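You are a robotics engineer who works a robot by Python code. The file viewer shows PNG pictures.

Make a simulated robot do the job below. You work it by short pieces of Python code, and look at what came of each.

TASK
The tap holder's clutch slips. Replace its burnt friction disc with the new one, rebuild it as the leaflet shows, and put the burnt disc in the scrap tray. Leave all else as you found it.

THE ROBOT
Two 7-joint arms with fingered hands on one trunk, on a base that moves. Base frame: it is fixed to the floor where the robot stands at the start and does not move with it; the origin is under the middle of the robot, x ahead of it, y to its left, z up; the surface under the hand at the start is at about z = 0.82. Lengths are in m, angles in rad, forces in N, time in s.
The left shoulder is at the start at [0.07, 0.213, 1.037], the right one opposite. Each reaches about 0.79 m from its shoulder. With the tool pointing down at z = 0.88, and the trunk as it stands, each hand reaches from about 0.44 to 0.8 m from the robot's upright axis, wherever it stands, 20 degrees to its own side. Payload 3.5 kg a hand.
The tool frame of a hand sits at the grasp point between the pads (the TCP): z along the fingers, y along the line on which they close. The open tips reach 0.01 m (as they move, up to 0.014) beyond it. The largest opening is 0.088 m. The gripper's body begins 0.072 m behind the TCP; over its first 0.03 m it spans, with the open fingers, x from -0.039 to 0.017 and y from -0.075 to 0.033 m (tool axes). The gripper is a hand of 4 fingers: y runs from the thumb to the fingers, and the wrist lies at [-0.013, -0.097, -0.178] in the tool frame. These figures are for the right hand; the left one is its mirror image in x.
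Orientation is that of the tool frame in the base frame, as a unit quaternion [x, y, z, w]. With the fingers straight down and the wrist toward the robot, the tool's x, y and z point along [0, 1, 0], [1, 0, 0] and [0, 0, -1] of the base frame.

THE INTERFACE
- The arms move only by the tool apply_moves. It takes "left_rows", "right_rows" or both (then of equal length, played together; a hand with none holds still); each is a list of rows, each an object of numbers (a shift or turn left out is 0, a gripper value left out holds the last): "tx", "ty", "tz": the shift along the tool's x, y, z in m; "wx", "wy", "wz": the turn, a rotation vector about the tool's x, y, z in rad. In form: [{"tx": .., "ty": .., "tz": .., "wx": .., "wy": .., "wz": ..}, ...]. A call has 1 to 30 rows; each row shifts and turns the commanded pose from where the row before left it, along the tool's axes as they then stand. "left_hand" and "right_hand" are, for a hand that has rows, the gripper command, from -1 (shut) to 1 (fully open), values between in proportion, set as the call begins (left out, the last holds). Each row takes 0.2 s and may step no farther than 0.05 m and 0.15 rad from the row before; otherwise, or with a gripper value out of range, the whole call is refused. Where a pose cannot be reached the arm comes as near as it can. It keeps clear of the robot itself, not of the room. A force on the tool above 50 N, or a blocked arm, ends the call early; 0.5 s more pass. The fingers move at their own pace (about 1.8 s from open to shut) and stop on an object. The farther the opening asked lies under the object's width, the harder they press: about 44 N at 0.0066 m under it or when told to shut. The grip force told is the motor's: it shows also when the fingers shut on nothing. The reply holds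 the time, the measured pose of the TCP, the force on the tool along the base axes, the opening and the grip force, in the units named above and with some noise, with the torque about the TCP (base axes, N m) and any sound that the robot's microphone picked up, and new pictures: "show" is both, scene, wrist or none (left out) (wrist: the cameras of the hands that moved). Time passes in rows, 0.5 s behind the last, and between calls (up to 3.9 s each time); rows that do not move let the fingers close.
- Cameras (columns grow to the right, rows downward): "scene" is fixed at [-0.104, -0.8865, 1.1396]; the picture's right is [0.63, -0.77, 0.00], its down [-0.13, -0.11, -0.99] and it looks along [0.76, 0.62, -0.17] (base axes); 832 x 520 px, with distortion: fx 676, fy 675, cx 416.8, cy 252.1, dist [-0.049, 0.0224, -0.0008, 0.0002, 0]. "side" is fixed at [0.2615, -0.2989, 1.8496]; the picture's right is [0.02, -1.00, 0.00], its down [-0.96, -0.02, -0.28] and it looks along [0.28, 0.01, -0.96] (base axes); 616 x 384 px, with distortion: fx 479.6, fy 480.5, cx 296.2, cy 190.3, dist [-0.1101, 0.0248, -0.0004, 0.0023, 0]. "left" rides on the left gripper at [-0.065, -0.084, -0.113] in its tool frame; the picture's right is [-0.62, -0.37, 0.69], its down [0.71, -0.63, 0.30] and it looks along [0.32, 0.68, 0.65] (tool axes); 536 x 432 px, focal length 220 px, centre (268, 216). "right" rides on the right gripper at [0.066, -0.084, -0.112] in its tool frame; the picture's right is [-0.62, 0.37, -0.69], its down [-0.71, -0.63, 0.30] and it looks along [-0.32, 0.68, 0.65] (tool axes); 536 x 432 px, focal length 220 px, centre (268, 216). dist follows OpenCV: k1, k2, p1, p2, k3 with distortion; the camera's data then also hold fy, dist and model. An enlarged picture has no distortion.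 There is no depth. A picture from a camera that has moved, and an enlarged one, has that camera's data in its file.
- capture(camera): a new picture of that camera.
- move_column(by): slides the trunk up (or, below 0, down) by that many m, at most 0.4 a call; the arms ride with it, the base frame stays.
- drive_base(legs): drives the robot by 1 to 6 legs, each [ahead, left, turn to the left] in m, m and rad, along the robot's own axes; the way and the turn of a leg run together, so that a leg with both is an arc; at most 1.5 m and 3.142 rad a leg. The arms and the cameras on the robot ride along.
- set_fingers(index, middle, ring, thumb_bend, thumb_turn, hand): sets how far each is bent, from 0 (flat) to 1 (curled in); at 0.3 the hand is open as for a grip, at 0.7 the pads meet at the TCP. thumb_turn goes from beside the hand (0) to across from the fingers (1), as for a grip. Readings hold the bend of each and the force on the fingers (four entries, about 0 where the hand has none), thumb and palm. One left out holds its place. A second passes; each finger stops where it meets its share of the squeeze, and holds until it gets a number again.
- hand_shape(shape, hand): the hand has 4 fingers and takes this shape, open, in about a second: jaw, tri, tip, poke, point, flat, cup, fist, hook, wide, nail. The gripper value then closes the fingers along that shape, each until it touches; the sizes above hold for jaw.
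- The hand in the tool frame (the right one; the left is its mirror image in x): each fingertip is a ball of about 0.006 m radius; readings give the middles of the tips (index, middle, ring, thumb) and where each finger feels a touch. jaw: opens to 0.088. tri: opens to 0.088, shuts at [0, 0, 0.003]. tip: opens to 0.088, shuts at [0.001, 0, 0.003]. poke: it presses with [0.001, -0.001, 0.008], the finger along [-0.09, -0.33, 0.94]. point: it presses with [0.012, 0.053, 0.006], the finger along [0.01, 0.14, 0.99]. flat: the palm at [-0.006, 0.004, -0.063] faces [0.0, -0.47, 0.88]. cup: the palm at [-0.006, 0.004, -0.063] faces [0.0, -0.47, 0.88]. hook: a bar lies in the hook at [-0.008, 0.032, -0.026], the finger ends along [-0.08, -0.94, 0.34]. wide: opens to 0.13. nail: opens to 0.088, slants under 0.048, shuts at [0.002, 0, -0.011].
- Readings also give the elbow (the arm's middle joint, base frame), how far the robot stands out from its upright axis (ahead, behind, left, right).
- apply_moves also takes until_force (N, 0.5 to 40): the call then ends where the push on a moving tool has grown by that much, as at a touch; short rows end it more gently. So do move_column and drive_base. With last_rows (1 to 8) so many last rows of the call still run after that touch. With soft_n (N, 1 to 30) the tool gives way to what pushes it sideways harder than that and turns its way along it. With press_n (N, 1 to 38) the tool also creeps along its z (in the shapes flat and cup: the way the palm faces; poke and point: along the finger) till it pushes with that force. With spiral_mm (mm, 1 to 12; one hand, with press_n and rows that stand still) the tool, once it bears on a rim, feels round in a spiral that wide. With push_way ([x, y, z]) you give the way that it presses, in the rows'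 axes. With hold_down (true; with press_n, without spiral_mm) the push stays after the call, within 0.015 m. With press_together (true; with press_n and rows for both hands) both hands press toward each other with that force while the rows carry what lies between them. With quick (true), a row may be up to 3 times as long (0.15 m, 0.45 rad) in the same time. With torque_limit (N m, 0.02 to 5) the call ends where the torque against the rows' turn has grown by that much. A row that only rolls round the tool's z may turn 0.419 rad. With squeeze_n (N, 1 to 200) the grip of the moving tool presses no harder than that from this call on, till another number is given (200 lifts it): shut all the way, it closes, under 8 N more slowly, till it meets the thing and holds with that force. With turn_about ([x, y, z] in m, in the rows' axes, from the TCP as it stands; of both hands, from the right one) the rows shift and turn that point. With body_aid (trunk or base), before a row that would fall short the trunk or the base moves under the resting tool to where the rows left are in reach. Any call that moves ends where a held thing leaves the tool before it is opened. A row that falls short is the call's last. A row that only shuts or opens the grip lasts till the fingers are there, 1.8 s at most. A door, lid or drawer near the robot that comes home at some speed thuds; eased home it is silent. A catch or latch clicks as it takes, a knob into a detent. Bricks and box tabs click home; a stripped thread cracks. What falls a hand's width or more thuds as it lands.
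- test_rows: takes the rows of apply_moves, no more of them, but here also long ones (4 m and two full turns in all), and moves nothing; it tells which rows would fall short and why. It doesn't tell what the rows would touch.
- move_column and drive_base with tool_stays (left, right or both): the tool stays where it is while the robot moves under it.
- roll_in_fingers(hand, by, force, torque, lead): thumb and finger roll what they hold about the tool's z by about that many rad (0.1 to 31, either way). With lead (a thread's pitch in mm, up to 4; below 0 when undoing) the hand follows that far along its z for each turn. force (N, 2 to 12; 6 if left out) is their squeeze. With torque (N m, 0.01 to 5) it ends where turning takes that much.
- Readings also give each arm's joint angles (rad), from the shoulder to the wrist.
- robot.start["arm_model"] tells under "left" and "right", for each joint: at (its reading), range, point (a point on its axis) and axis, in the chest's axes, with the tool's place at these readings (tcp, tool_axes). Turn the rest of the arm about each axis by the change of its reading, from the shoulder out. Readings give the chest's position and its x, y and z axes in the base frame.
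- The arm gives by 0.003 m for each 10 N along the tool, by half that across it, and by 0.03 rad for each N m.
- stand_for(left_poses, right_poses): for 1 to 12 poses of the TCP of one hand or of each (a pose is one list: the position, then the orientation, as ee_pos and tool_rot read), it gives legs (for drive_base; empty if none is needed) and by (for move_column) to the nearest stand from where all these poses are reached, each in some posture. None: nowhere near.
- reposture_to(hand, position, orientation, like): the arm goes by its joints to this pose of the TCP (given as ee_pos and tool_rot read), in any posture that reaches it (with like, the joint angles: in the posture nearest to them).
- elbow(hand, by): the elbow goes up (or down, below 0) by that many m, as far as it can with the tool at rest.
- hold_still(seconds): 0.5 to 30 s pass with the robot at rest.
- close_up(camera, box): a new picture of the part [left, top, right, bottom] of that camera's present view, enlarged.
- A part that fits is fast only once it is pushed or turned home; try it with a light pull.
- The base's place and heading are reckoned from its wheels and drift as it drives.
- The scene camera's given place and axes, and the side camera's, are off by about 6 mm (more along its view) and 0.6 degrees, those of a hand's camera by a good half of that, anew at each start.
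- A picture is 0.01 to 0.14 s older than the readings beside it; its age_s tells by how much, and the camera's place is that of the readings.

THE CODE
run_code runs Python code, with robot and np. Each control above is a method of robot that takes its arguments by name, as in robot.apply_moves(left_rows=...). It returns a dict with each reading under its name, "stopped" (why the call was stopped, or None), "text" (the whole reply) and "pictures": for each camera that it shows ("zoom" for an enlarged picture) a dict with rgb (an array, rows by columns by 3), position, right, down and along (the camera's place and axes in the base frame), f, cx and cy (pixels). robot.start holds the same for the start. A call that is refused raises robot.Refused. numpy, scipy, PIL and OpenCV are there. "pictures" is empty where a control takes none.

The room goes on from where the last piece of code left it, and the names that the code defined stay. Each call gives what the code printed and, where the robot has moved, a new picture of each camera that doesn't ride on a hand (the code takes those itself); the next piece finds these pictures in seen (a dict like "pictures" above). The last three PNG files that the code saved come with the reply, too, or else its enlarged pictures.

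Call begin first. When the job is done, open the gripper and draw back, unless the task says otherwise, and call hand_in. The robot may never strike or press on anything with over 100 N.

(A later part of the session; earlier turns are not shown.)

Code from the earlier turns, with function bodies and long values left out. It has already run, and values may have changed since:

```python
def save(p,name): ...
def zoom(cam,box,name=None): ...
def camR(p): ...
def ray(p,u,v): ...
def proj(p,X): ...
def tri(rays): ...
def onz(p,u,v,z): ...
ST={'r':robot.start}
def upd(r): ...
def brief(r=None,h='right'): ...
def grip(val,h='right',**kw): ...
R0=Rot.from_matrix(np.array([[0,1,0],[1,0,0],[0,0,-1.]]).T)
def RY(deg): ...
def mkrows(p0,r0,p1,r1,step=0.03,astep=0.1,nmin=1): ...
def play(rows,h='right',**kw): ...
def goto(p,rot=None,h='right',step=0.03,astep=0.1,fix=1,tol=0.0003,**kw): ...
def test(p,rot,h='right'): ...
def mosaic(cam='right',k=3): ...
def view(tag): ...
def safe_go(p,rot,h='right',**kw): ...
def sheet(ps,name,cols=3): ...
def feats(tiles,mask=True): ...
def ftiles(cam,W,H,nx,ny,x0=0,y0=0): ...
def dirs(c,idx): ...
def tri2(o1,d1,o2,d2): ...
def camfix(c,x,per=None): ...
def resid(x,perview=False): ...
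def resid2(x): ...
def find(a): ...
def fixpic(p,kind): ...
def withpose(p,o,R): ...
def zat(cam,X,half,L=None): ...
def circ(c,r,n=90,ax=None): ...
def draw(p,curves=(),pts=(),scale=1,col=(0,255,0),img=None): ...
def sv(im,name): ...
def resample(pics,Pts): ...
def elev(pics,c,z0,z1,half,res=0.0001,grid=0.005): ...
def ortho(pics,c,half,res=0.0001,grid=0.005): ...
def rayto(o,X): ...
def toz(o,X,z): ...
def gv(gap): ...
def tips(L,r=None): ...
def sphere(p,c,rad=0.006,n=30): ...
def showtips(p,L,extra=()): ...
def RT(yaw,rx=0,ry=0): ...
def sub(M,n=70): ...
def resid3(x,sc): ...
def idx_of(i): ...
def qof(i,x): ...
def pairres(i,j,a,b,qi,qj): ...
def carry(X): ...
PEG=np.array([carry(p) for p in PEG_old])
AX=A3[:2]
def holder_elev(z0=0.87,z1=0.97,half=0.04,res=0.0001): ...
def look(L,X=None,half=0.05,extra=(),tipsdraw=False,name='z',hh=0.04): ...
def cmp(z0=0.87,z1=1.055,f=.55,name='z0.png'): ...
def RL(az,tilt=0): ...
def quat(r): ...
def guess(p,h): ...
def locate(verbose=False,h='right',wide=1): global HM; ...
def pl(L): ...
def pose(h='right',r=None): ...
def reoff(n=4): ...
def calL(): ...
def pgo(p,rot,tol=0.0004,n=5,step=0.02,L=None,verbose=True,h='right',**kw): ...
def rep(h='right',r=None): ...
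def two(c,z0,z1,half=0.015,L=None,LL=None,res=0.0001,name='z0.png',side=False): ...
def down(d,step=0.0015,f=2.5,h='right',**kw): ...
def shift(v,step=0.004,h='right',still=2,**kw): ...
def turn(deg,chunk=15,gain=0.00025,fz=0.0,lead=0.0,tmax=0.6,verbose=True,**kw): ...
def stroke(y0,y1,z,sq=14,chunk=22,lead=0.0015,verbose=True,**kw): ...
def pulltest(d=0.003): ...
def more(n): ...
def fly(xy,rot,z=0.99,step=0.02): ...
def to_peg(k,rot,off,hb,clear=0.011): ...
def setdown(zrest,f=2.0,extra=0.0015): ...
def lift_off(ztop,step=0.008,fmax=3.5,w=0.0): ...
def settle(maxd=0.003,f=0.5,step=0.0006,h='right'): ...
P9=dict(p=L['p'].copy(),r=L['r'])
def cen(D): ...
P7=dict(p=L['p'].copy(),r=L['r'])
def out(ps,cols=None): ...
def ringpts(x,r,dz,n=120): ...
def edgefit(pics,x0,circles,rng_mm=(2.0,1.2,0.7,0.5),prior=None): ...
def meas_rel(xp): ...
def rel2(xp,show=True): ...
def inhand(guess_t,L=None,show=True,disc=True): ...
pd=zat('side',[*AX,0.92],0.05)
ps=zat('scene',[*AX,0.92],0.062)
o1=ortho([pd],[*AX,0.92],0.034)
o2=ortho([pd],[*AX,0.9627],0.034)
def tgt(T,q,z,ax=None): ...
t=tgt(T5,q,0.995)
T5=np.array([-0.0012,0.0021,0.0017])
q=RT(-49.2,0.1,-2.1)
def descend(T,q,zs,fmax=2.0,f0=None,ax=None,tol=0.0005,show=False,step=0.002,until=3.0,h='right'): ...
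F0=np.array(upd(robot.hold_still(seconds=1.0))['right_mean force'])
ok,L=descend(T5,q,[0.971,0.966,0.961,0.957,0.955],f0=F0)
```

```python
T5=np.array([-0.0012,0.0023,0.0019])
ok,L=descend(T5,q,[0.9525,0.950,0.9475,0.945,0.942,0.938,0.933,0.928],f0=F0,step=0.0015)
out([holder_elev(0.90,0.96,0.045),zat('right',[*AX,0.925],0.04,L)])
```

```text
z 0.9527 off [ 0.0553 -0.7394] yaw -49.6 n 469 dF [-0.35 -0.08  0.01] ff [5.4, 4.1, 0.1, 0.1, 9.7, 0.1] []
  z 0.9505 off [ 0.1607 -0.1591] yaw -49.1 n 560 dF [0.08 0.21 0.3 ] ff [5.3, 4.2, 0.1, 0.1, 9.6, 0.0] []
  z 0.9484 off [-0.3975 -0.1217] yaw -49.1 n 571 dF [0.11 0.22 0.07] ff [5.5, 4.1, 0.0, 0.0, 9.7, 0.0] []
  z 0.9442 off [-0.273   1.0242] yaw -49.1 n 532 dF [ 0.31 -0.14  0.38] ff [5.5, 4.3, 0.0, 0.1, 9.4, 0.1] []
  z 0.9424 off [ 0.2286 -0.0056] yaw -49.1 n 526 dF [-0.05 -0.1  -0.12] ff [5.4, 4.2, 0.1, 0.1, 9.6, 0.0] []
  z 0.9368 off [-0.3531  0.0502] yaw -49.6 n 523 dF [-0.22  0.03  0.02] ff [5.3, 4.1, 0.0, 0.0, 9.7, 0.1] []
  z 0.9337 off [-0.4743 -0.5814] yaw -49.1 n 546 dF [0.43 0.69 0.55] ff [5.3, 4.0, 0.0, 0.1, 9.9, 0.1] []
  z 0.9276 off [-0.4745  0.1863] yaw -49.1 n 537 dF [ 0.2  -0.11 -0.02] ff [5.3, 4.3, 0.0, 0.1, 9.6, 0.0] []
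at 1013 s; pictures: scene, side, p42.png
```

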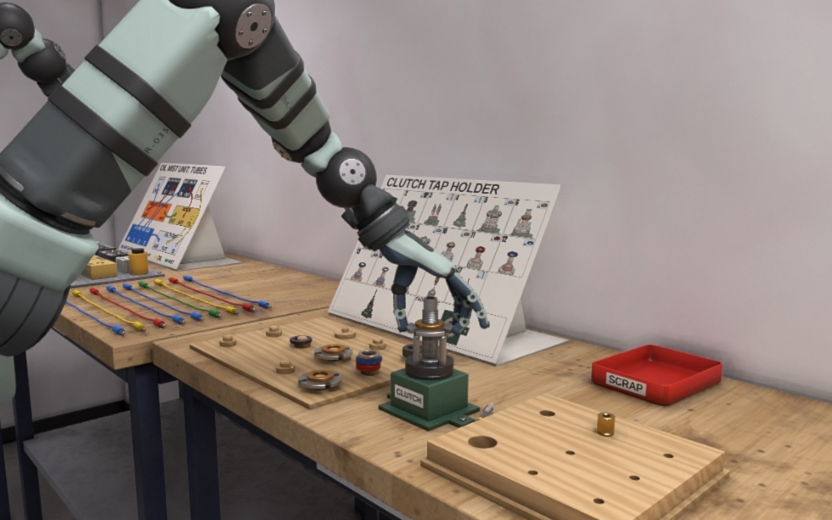

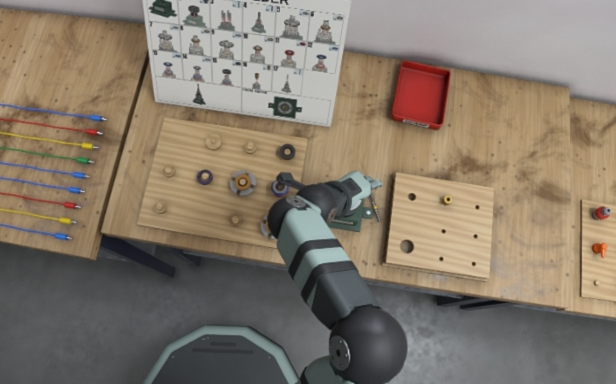

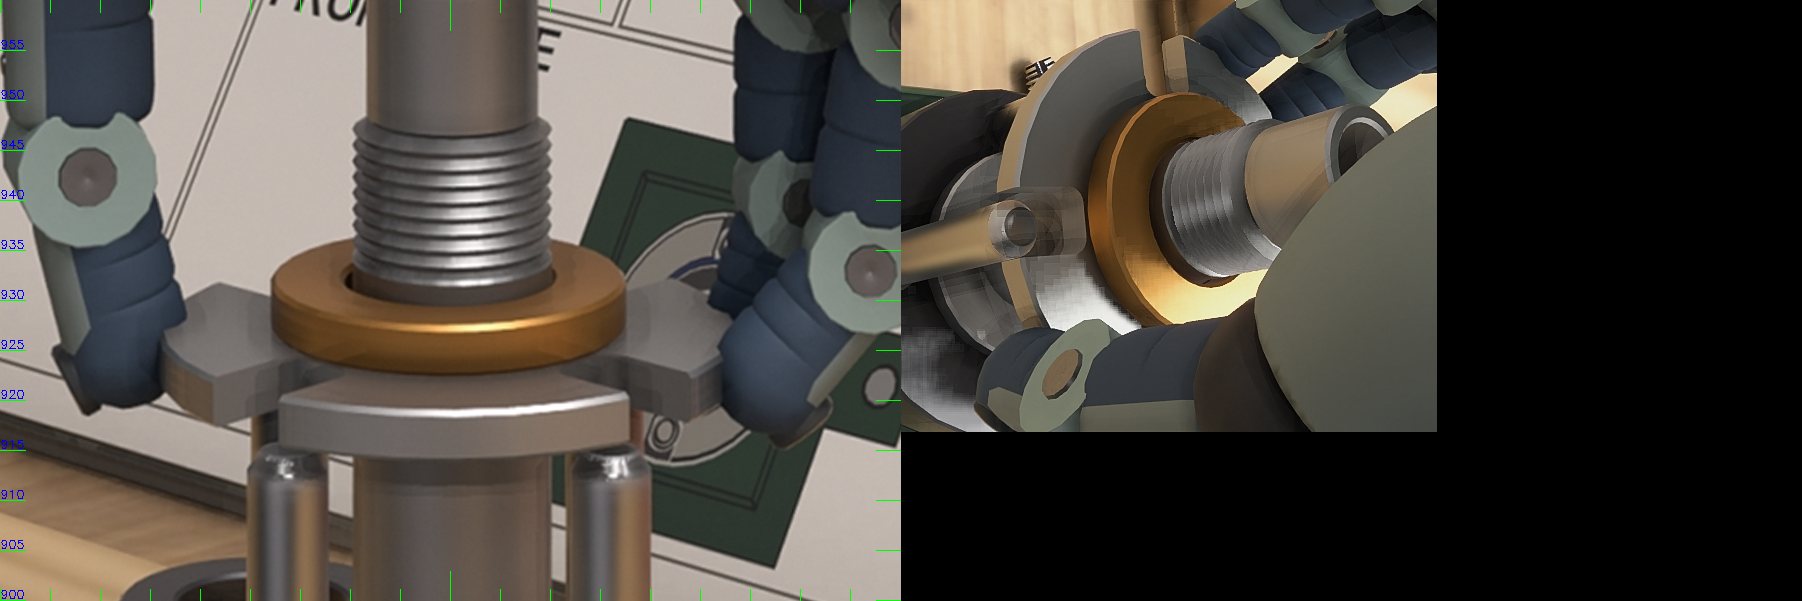

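```python
q=RT(-50.3,0.1,-1.9)
ok,L=descend(T5,q,[0.9265,0.9245,0.9225,0.920,0.917,0.912,0.907,0.902],f0=F0,step=0.0015)
out([holder_elev(0.88,0.97,0.05),zat('right',[*AX,0.905],0.04,L)])
```

```text
z 0.9267 off [-0.0826  0.1423] yaw -50.1 n 483 dF [0.11 0.25 0.01] ff [5.3, 4.2, 0.1, 0.0, 9.6, 0.1] []
  z 0.9246 off [ 0.2914 -0.0816] yaw -50.6 n 480 dF [-0.03  0.13 -0.03] ff [5.3, 4.2, 0.0, 0.0, 9.6, 0.0] []
  z 0.9224 off [ 0.3995 -0.1464] yaw -50.6 n 555 dF [-0.53  0.16  0.11] ff [5.2, 4.2, 0.1, 0.0, 9.6, 0.1] []
  z 0.9203 off [-0.1112  0.2169] yaw -50.1 n 509 dF [-0.04  0.2   0.32] ff [5.3, 4.2, 0.0, 0.0, 9.6, 0.0] []
  z 0.9173 off [ 0.6566 -0.1651] yaw -50.1 n 452 dF [-1.02  0.99  0.15] ff [5.0, 4.0, 0.0, 0.1, 9.8, 0.0] []
  z 0.9124 off [-0.2087 -0.7616] yaw -50.6 n 515 dF [0.27 1.65 0.64] ff [5.1, 3.8, 0.1, 0.0, 10.1, 0.0] []
  z 0.9060 off [-0.1547  1.0356] yaw -50.1 n 474 dF [ 0.16 -0.57  0.12] ff [5.5, 4.6, 0.0, 0.1, 9.0, 0.1] []
  z 0.9013 off [ 0.0186 -0.0868] yaw -50.1 n 469 dF [-0.05  0.87 -0.02] ff [5.3, 4.2, 0.0, 0.0, 9.9, 0.1] []
at 1027 s; pictures: scene, side, p43.png
```

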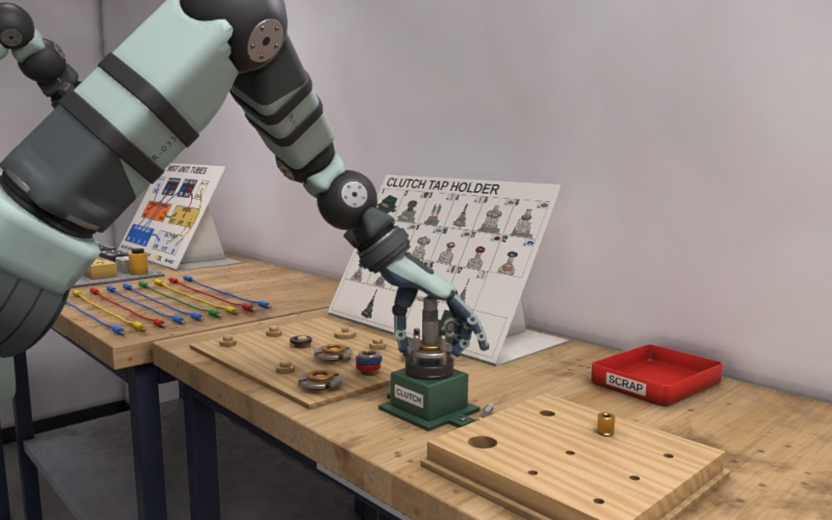

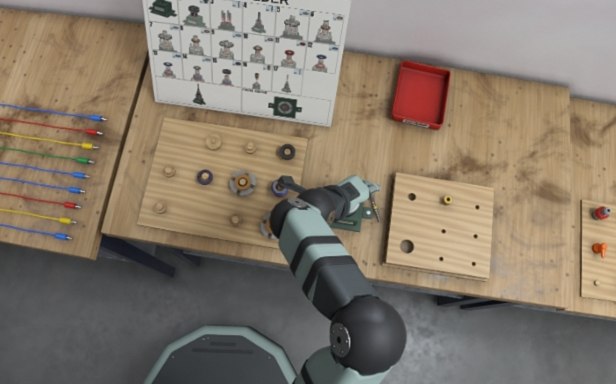

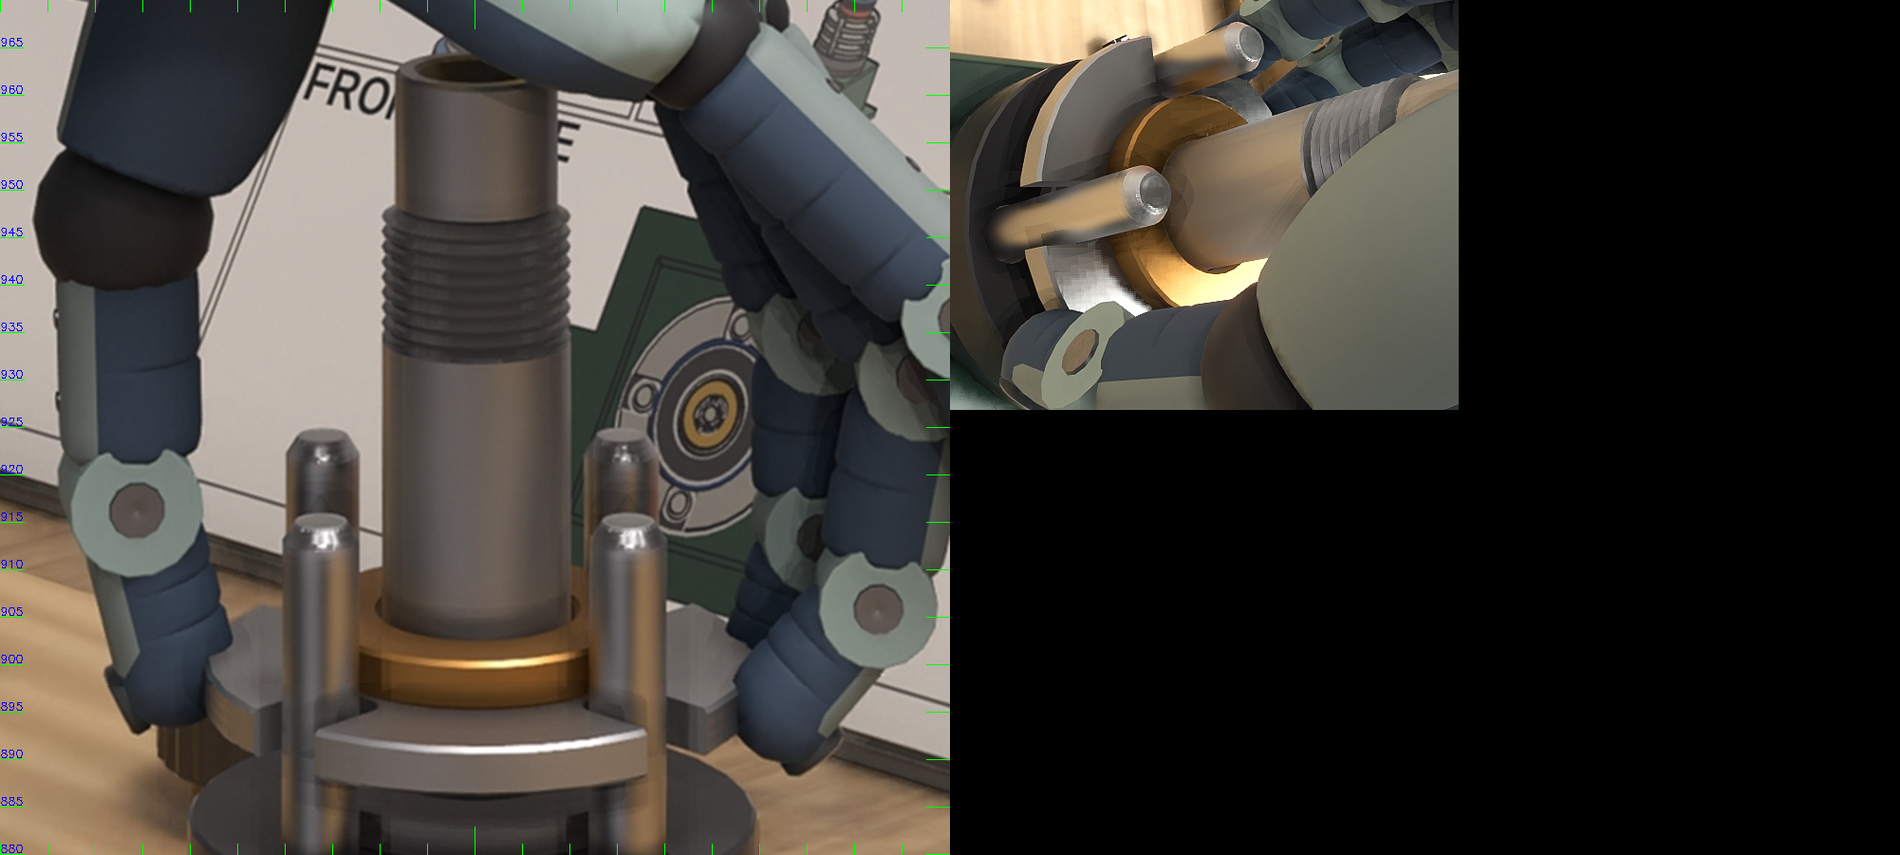

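```python
T5=np.array([-0.0012,0.0026,0.0019])
ok,L=descend(T5,q,[0.899,0.8975,0.896,0.895,0.894],f0=F0,step=0.001,fmax=1.6,until=2.0); rep()
out([holder_elev(0.88,0.97,0.05)])
```

```text
z 0.9005 off [ 0.4843 -0.3032] yaw -50.6 n 398 dF [-0.04  0.85  0.53] ff [5.1, 4.1, 0.0, 0.0, 9.8, 0.0] []
STOP: stopped in row 4 (right hand): the force on the tool changed by as much as was asked; the commanded pose now lies on the row's line, as far along as the tool got
  z 0.8987 off [ 0.2034 -0.6254] yaw -50.4 n 362 dF [0.15 1.37 1.49] ff [5.1, 3.6, 0.0, 0.0, 10.0, 1.6] []
  halt
  r stop=None pos=[ 0.5194 -0.4008  0.9011] F=[0.17, 1.2, 0.42] T=[-0.01, 0.03, 0.01] gap=0.0492 gf=10.2 ff=[5.1, 3.6, 0.0, 0.0, 10.0, 1.6]
     touch [[0.0044, 0.03, 0.0028], [-0.0102, 0.031, 0.0042], None, [0.0035, -0.0258, 0.0032]] ["right joints allow a turn about the tool's z of: [3.665, -4.712]"]
at 1031 s; pictures: scene, side, p44.png
```

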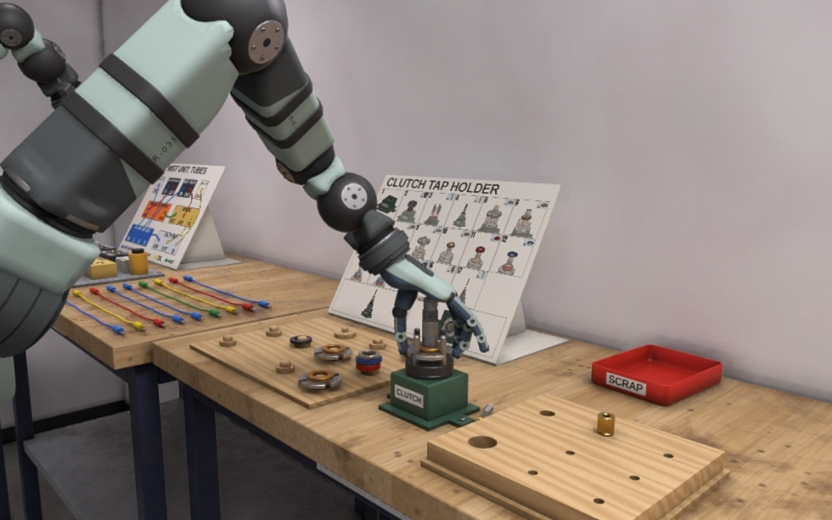

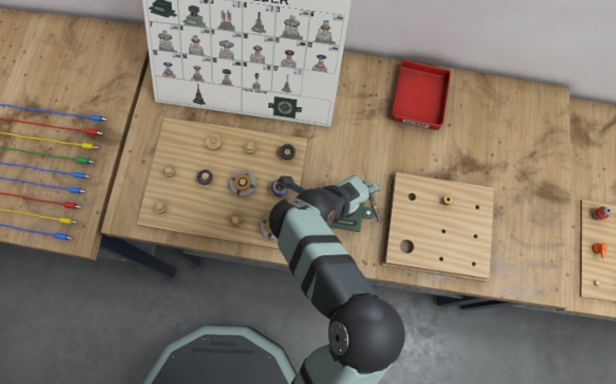

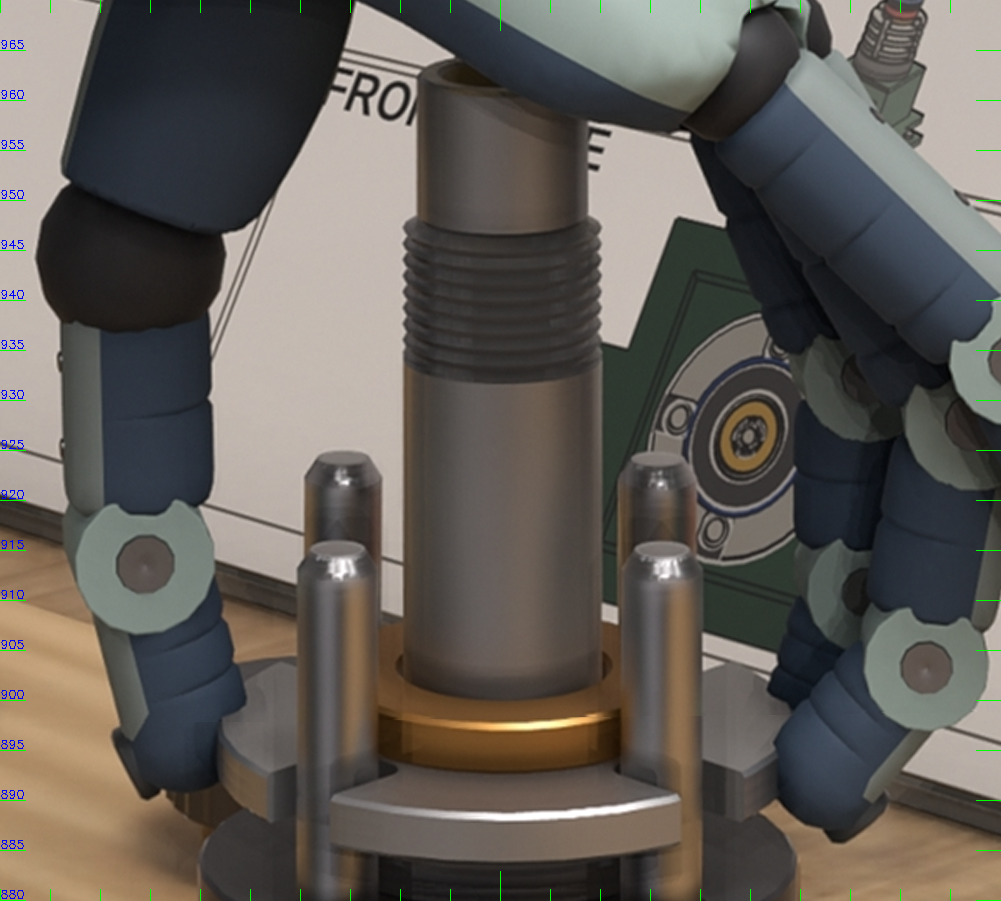

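```python
print(ST['r']['right_bend'])
r=upd(robot.set_fingers(index=0.445,middle=0.445,thumb_bend=0.455,hand='right')); r=upd(robot.hold_still(seconds=0.8)); rep(); print(r['right_bend'])
E1=holder_elev(0.88,0.93,0.05)
r=upd(robot.set_fingers(index=0.40,middle=0.40,thumb_bend=0.40,hand='right')); rep(); r=upd(robot.hold_still(seconds=0.8)); rep(); print(r['right_bend'])
out([E1,holder_elev(0.88,0.93,0.05)],1)
```

```text
[0.44, 0.45, 0.17, 0.51, 0.97]
  r stop=None pos=[ 0.5195 -0.4013  0.9017] F=[0.41, -0.01, 1.02] T=[-0.02, -0.03, -0.02] gap=0.0543 gf=0.4 ff=[0.0, 0.0, 0.1, 0.0, 0.0, 1.2]
     touch None []
[0.44, 0.44, 0.17, 0.46, 0.98]
  r stop=None pos=[ 0.5195 -0.4013  0.9018] F=[0.42, 0.02, 1.21] T=[-0.03, -0.04, 0.02] gap=0.0633 gf=0.3 ff=[0.1, 0.0, 0.0, 0.0, 0.0, 1.1]
     touch None []
  r stop=None pos=[ 0.5195 -0.4013  0.9018] F=[0.16, 0.12, 1.04] T=[-0.01, 0.02, -0.02] gap=0.0633 gf=1.0 ff=[0.0, 0.1, 0.1, 0.0, 0.1, 1.1]
     touch None []
[0.4, 0.4, 0.17, 0.43, 0.98]
at 1034 s; pictures: scene, side, p45.png
```

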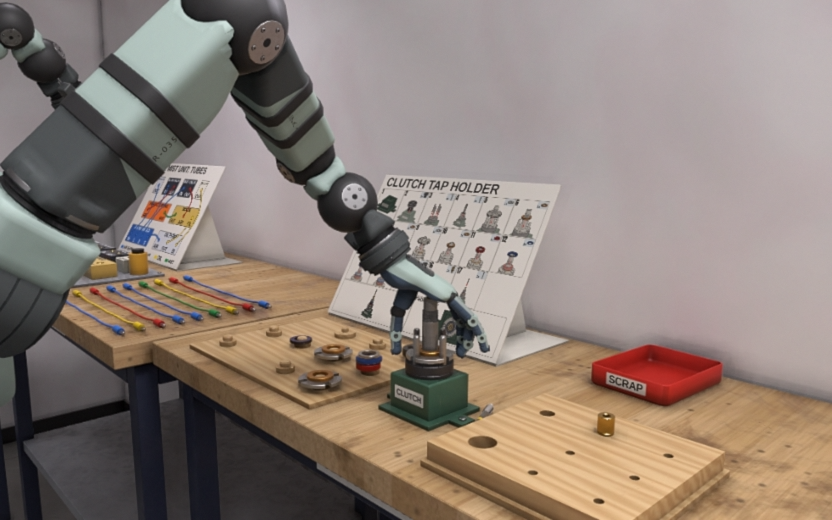

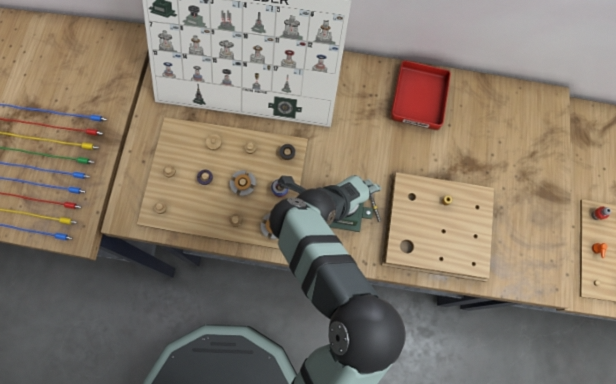

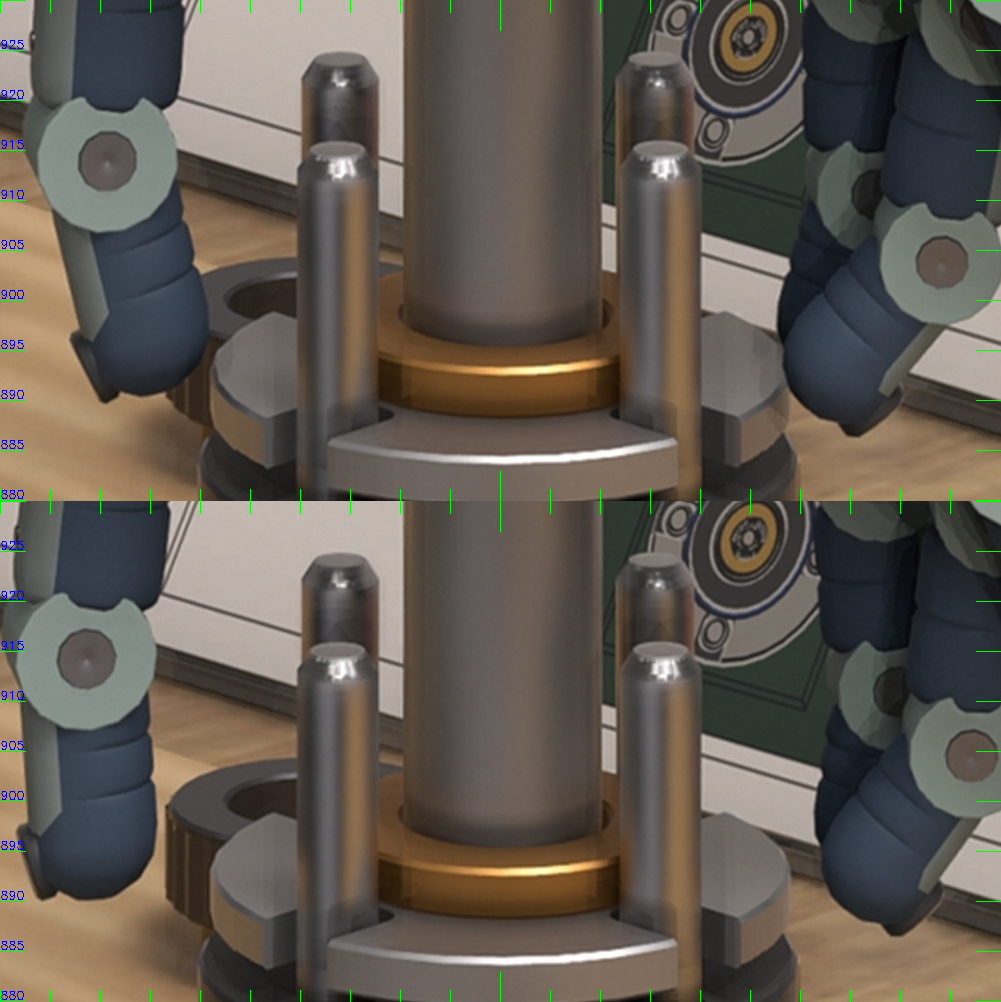

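```python
shift([0,0,0.006],step=0.002); rep()
shift([0,0,0.095],step=0.01); rep()
play([{}],squeeze_n=30)
cmp(0.87,0.97,1.0)
print(P7,P9)
```

```text
r stop=None pos=[ 0.5188 -0.4008  0.9064] F=[-0.19, 0.02, -0.47] T=[-0.02, -0.04, -0.02] gap=0.0633 gf=0.2 ff=[0.1, 0.0, 0.0, 0.1, 0.0, 0.1]
     touch None ["right joints allow a turn about the tool's z of: [3.665, -4.712]"]
  r stop=None pos=[ 0.52   -0.3987  1.0021] F=[-0.15, 0.1, 0.01] T=[-0.01, -0.01, -0.01] gap=0.0633 gf=0.1 ff=[0.0, 0.0, 0.0, 0.1, 0.1, 0.0]
     touch None ["right joints allow a turn about the tool's z of: [1.047, -3.142]"]
{'p': array([ 0.5736, -0.1818,  0.8403]), 'r': Rotation.from_matrix(array([[-0.4221,  0.9066, -0.0021],
                            [ 0.9066,  0.422 , -0.0066],
                            [-0.0051, -0.0047, -1.    ]]))} {'p': array([ 0.4775, -0.2542,  0.8404]), 'r': Rotation.from_matrix(array([[-0.425 ,  0.9052,  0.001 ],
                            [ 0.9052,  0.425 , -0.0049],
                            [-0.0048, -0.0012, -1.    ]]))}
at 1038 s; pictures: scene, side, z0.png
```

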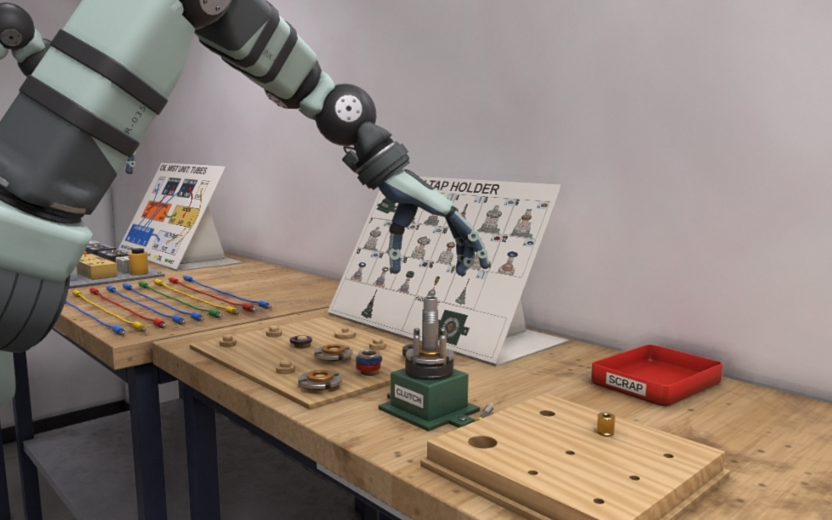

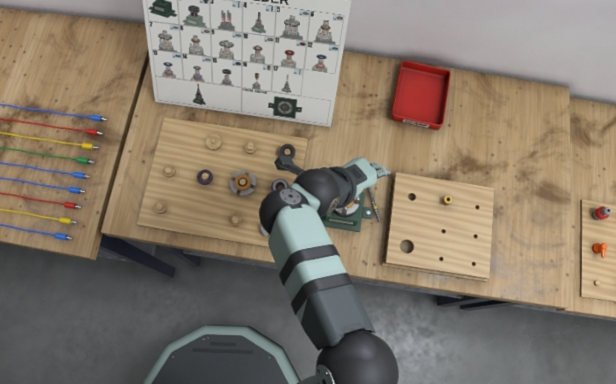

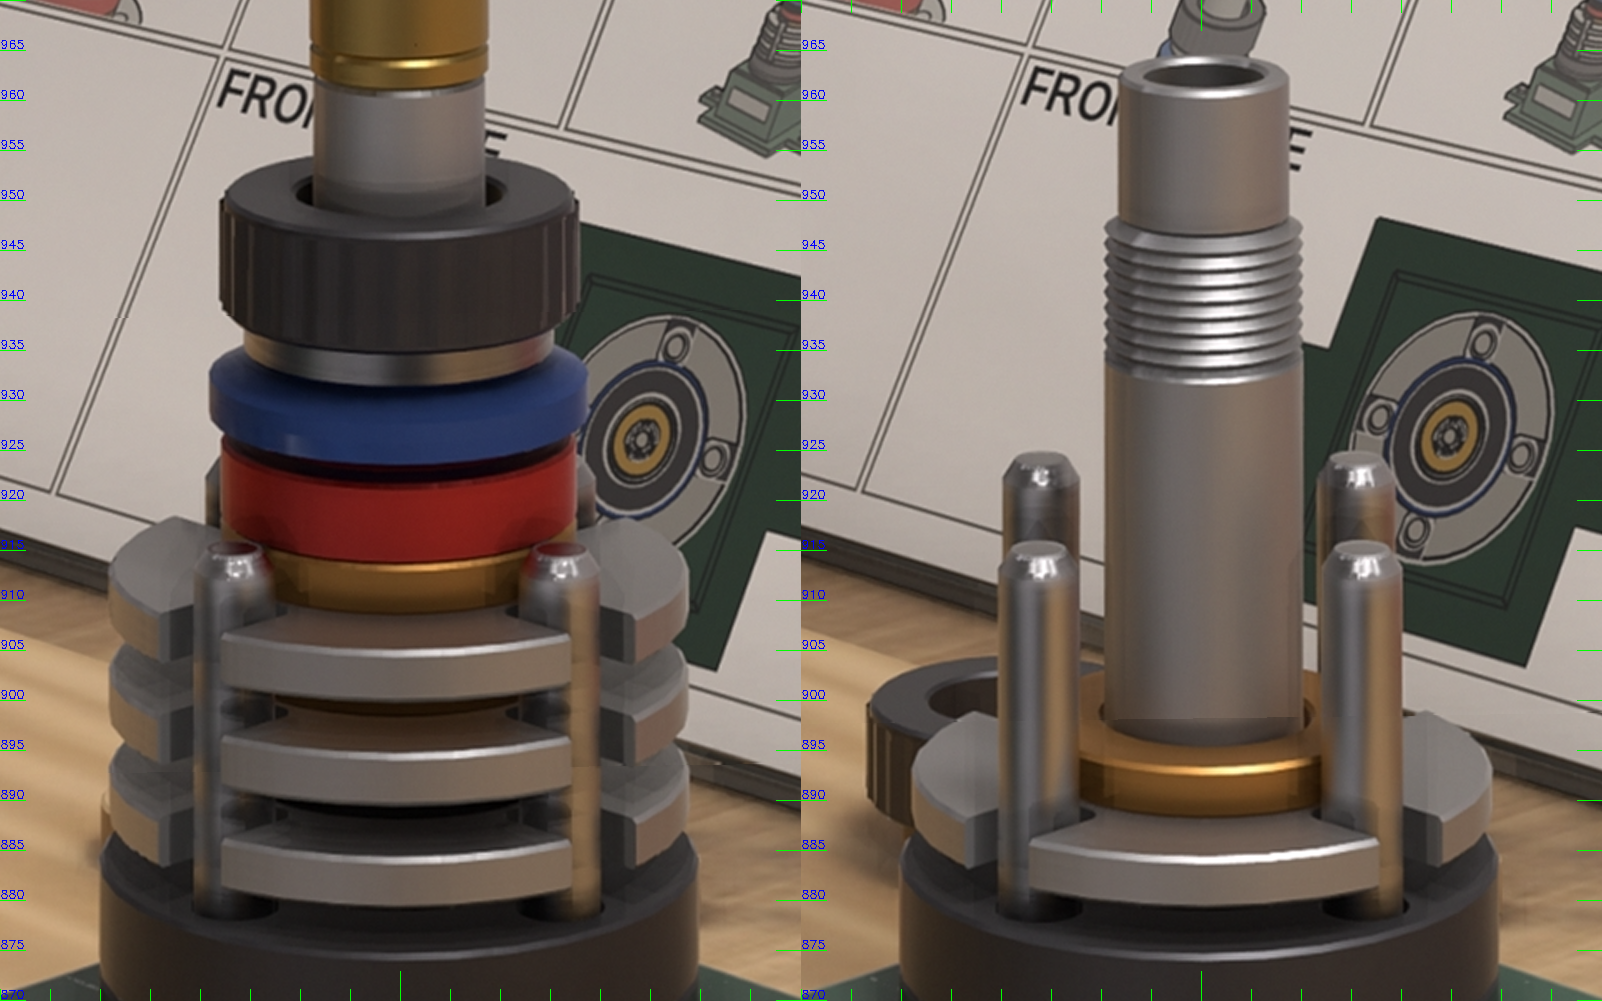

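```python
upd(robot.hand_shape(shape='tri',hand='right')); grip(gv(0.070))
q=RY(25); fly(P7['p'],q,z=1.0,step=0.02); 
goto([*P7['p'][:2],0.93],q,fix=0,step=0.02)
def plate_at(c0,L=None):
    L=L or locate(True)
    ph,ps=zat('right',c0,0.042,L),zat('scene',c0,0.05)
    x,e=edgefit([ph,ps],np.r_[c0,0,0],[(0.0288,0)],(3,2.0,1.2,0.7,0.5),prior=[.005,.005,.0003,.005,.005])
    d,e2=edgefit([ph,ps],np.r_[x[:3]+[0,0,0.005],x[3:]],[(0.0175,0)],(2,1.2,0.7,0.5),prior=[.003,.003,.0003,.005,.005])
    print('plate',x,e,'disc rel',(d-x)[:3]*1000,e2)
    out([draw(ps,[ringpts(x,0.0288,0,60),ringpts(d,0.0175,0,60)]),ortho([ph],x[:3],0.034)])
    return x,d
x7,d7=plate_at(np.r_[P7['p'][:2]+P7['r'].apply([0,-0.003,0])[:2],0.8395])
print(ST['r']['right_fingertips'],PEG[5])
```

```text
loc n 550 tcp [ 0.5774 -0.18    0.9308] rot [ 0.21 -0.1  24.89] read [ 0.5768 -0.1801  0.93  ] F [-0.4, -0.1, -0.3]
plate [ 0.5704 -0.1825  0.8394  0.0017  0.021 ] 0.09119159948387655 disc rel [ 0.0255 -0.4636  5.1808] 0.07001752433159764
[[0.0069, 0.0404, 0.0048], [-0.007, 0.0407, 0.0041], [-0.0202, -0.0054, -0.0464], [0.0001, -0.042, 0.0032]] [ 0.5713 -0.1823  0.8345]
at 1045 s; pictures: scene, side, p46.png
```

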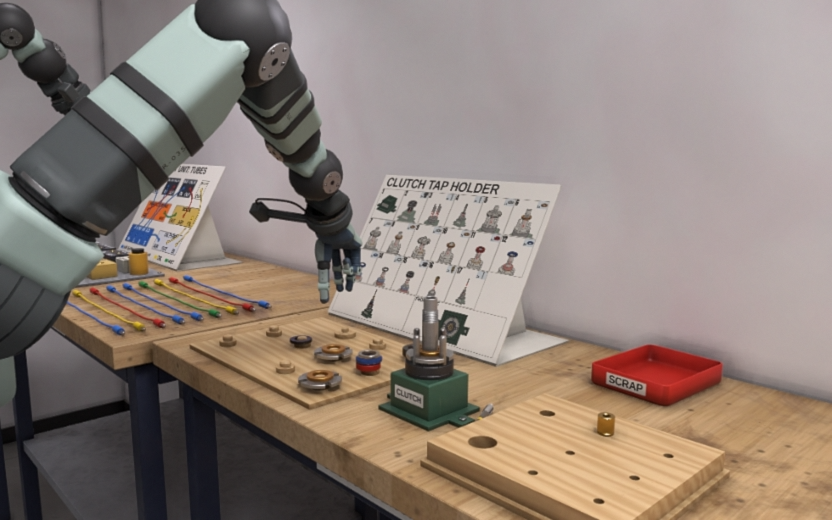

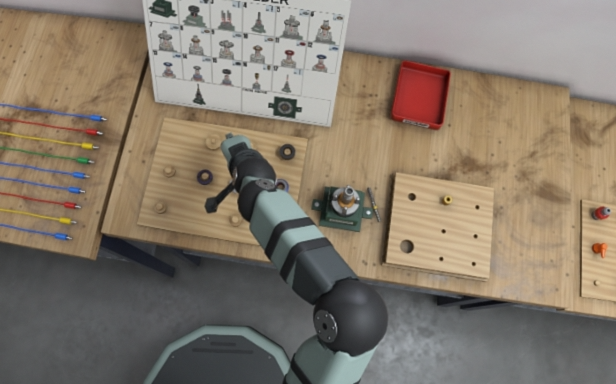

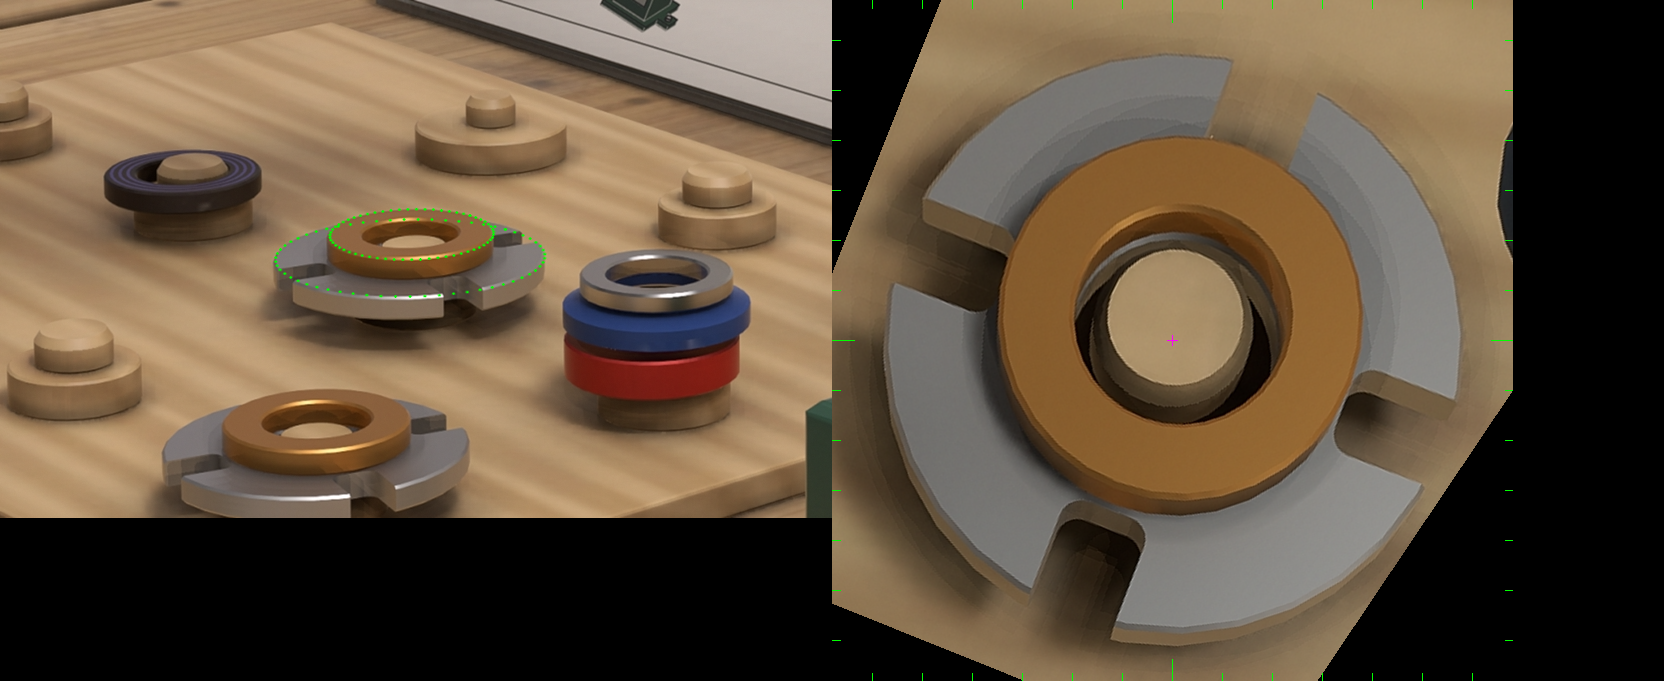

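```python
q=RY(24.3); t=np.r_[x7[:2],0]-q.apply([0,-0.0018,0])
goto([*t[:2],0.87],q,fix=0,step=0.02)
L=pgo([*t[:2],0.853],q,tol=0.0005,step=0.01)
L=pgo([*t[:2],0.8412],q,tol=0.0005,step=0.003,L=L,until_force=3); rep()
grip(-1,squeeze_n=10); upd(robot.hold_still(seconds=0.8)); rep(); print(ST['r']['right_fingertips'])
L=locate(True)
out([elev([zat('scene',x7[:3]+[0,0,0.01],0.06)],x7,0.825,0.865,0.04),zat('right',x7[:3],0.05,L)])
```

```text
loc n 153 tcp [ 0.5711 -0.1814  0.8527] rot [ 0.22  0.23 24.08] read [ 0.5715 -0.1829  0.8529] F [-0.2, 0.4, 0.7]
  loc n 92 tcp [ 0.5724 -0.1821  0.8411] rot [-0.16 -0.31 24.23] read [ 0.5709 -0.1818  0.8417] F [0.7, 0.0, 0.4]
  r stop=None pos=[ 0.5709 -0.1818  0.8417] F=[0.7, 0.0, 0.4] T=[-0.02, -0.02, 0.0] gap=0.0741 gf=0.1 ff=[0.0, 0.0, 0.0, 0.1, 0.1, 0.0]
     touch None ["right joints allow a turn about the tool's z of: [1.745, -2.269]"]
  r stop=None pos=[ 0.5708 -0.1819  0.8416] F=[-0.53, -0.63, 0.26] T=[-0.01, -0.02, -0.01] gap=0.0598 gf=10.3 ff=[0.0, 6.6, 0.1, 0.1, 7.0, 0.0]
     touch [None, [-0.0073, 0.0289, 0.0031], None, [0.0011, -0.0277, 0.0033]] []
[[0.0072, 0.0381, 0.0053], [-0.0066, 0.0323, 0.0032], [-0.0211, -0.0056, -0.0536], [-0.0003, -0.0319, 0.003]]
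  loc n 102 tcp [ 0.5725 -0.1822  0.841 ] rot [-0.14 -0.32 24.23] read [ 0.5708 -0.1819  0.8416] F [-0.53, -0.63, 0.26]
at 1059 s; pictures: scene, side, p47.png
```

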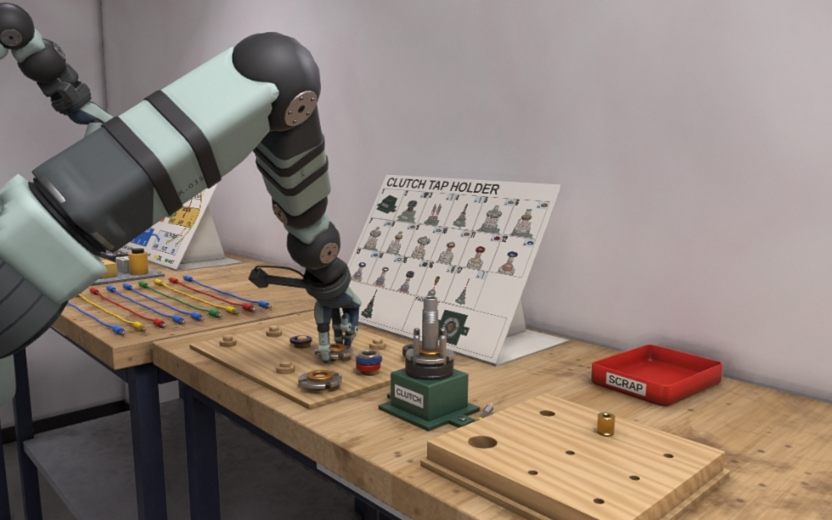

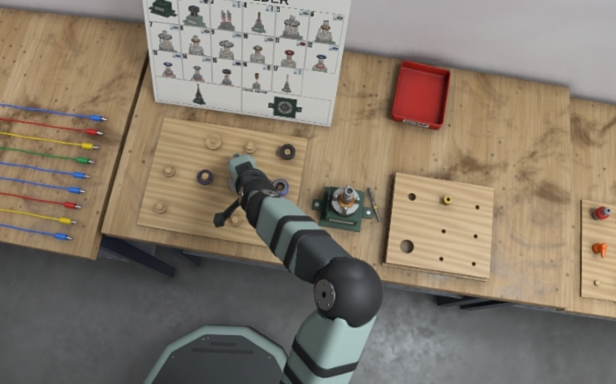

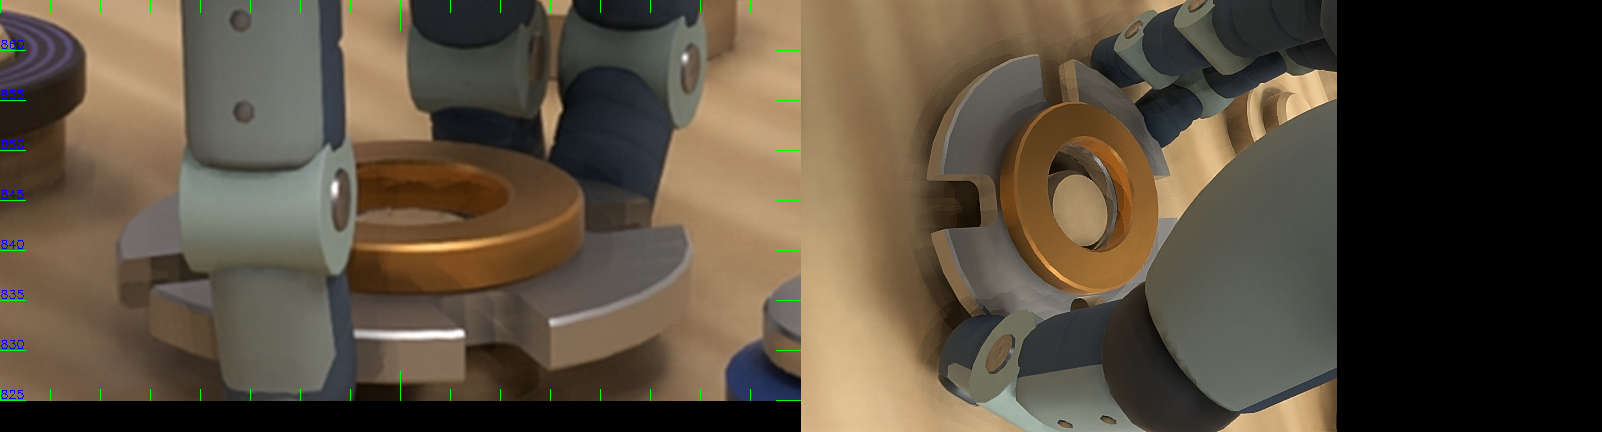

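```python
for i in range(3):
    r=upd(robot.hold_still(seconds=1.0)); print(r['right_bend'],r['right_fingertips'],r['right_finger forces'],r['right_finger_gap'])
r=play([{}]*5,right_hand=-1,squeeze_n=10); print(r['right_bend'],r['right_fingertips'],r['right_finger forces'],r['right_finger_gap'])
```

```text
[0.38, 0.46, 1.0, 0.46, 0.99] [[0.0072, 0.0381, 0.0053], [-0.0066, 0.0323, 0.0032], [-0.0214, -0.0039, -0.055], [-0.0003, -0.0319, 0.003]] [0.1, 6.6, 0.1, 0.0, 7.1, 0.0] 0.0598
[0.38, 0.46, 1.0, 0.46, 0.99] [[0.0072, 0.0381, 0.0053], [-0.0066, 0.0323, 0.0032], [-0.0214, -0.0039, -0.055], [-0.0003, -0.0319, 0.003]] [0.0, 6.6, 0.1, 0.0, 6.9, 0.0] 0.0598
[0.38, 0.46, 1.0, 0.46, 1.0] [[0.0072, 0.0381, 0.0053], [-0.0066, 0.0323, 0.0032], [-0.0212, -0.0039, -0.0553], [-0.0011, -0.0322, 0.0037]] [0.0, 6.9, 0.1, 0.0, 7.4, 0.0] 0.0597
[0.38, 0.46, 1.0, 0.46, 1.0] [[0.0072, 0.0381, 0.0053], [-0.0066, 0.0323, 0.0032], [-0.0212, -0.0039, -0.0553], [-0.0011, -0.0322, 0.0037]] [0.0, 6.9, 0.1, 0.1, 7.4, 0.0] 0.0597
at 1063 s; pictures: scene, side
```

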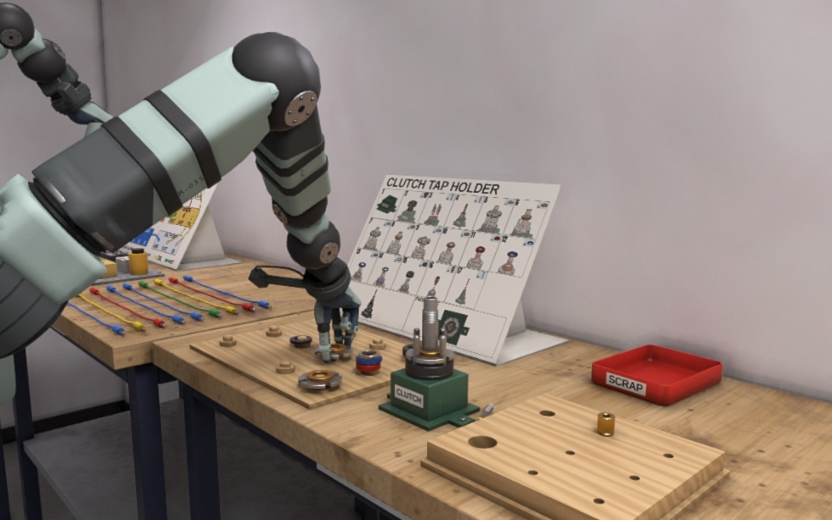

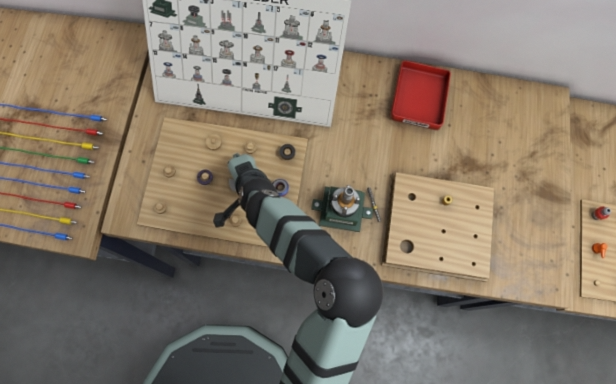

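```python
def fs():
    r=ST['r']; print(r['right_bend'],r['right_fingertips'],r['right_finger forces'],r['right_finger_gap'],r['right_gripper_force'])
grip(gv(0.074),squeeze_n=30); fs(); upd(robot.hold_still(seconds=0.6)); fs()
grip(gv(0.064)); fs(); upd(robot.hold_still(seconds=0.6)); fs()
```

```text
[0.31, 0.36, 0.96, 0.36, 0.98] [[0.0072, 0.0498, 0.0034], [-0.0075, 0.0431, 0.0041], [-0.0213, -0.0058, -0.0483], [-0.0006, -0.0434, 0.0029]] [0.0, 0.0, 0.0, 0.0, 0.0, 0.1] 0.0783 0.1
[0.33, 0.36, 0.95, 0.36, 0.98] [[0.0073, 0.0464, 0.004], [-0.0075, 0.0431, 0.0041], [-0.0211, -0.0053, -0.0469], [-0.0006, -0.0434, 0.0029]] [0.0, 0.0, 0.0, 0.1, 0.1, 0.1] 0.0774 0.1
[0.41, 0.41, 0.95, 0.41, 0.99] [[0.0068, 0.0381, 0.0029], [-0.0066, 0.0388, 0.0028], [-0.0211, -0.0053, -0.0469], [-0.0002, -0.0387, 0.002]] [0.1, 0.0, 0.0, 0.0, 0.1, 0.1] 0.0627 0.1
[0.41, 0.41, 0.95, 0.4, 0.99] [[0.0068, 0.0381, 0.0029], [-0.0066, 0.0388, 0.0028], [-0.0211, -0.0053, -0.0469], [0.0001, -0.0387, 0.0027]] [0.0, 0.1, 0.1, 0.0, 0.1, 0.0] 0.0641 0.0
at 1067 s; pictures: scene, side
```

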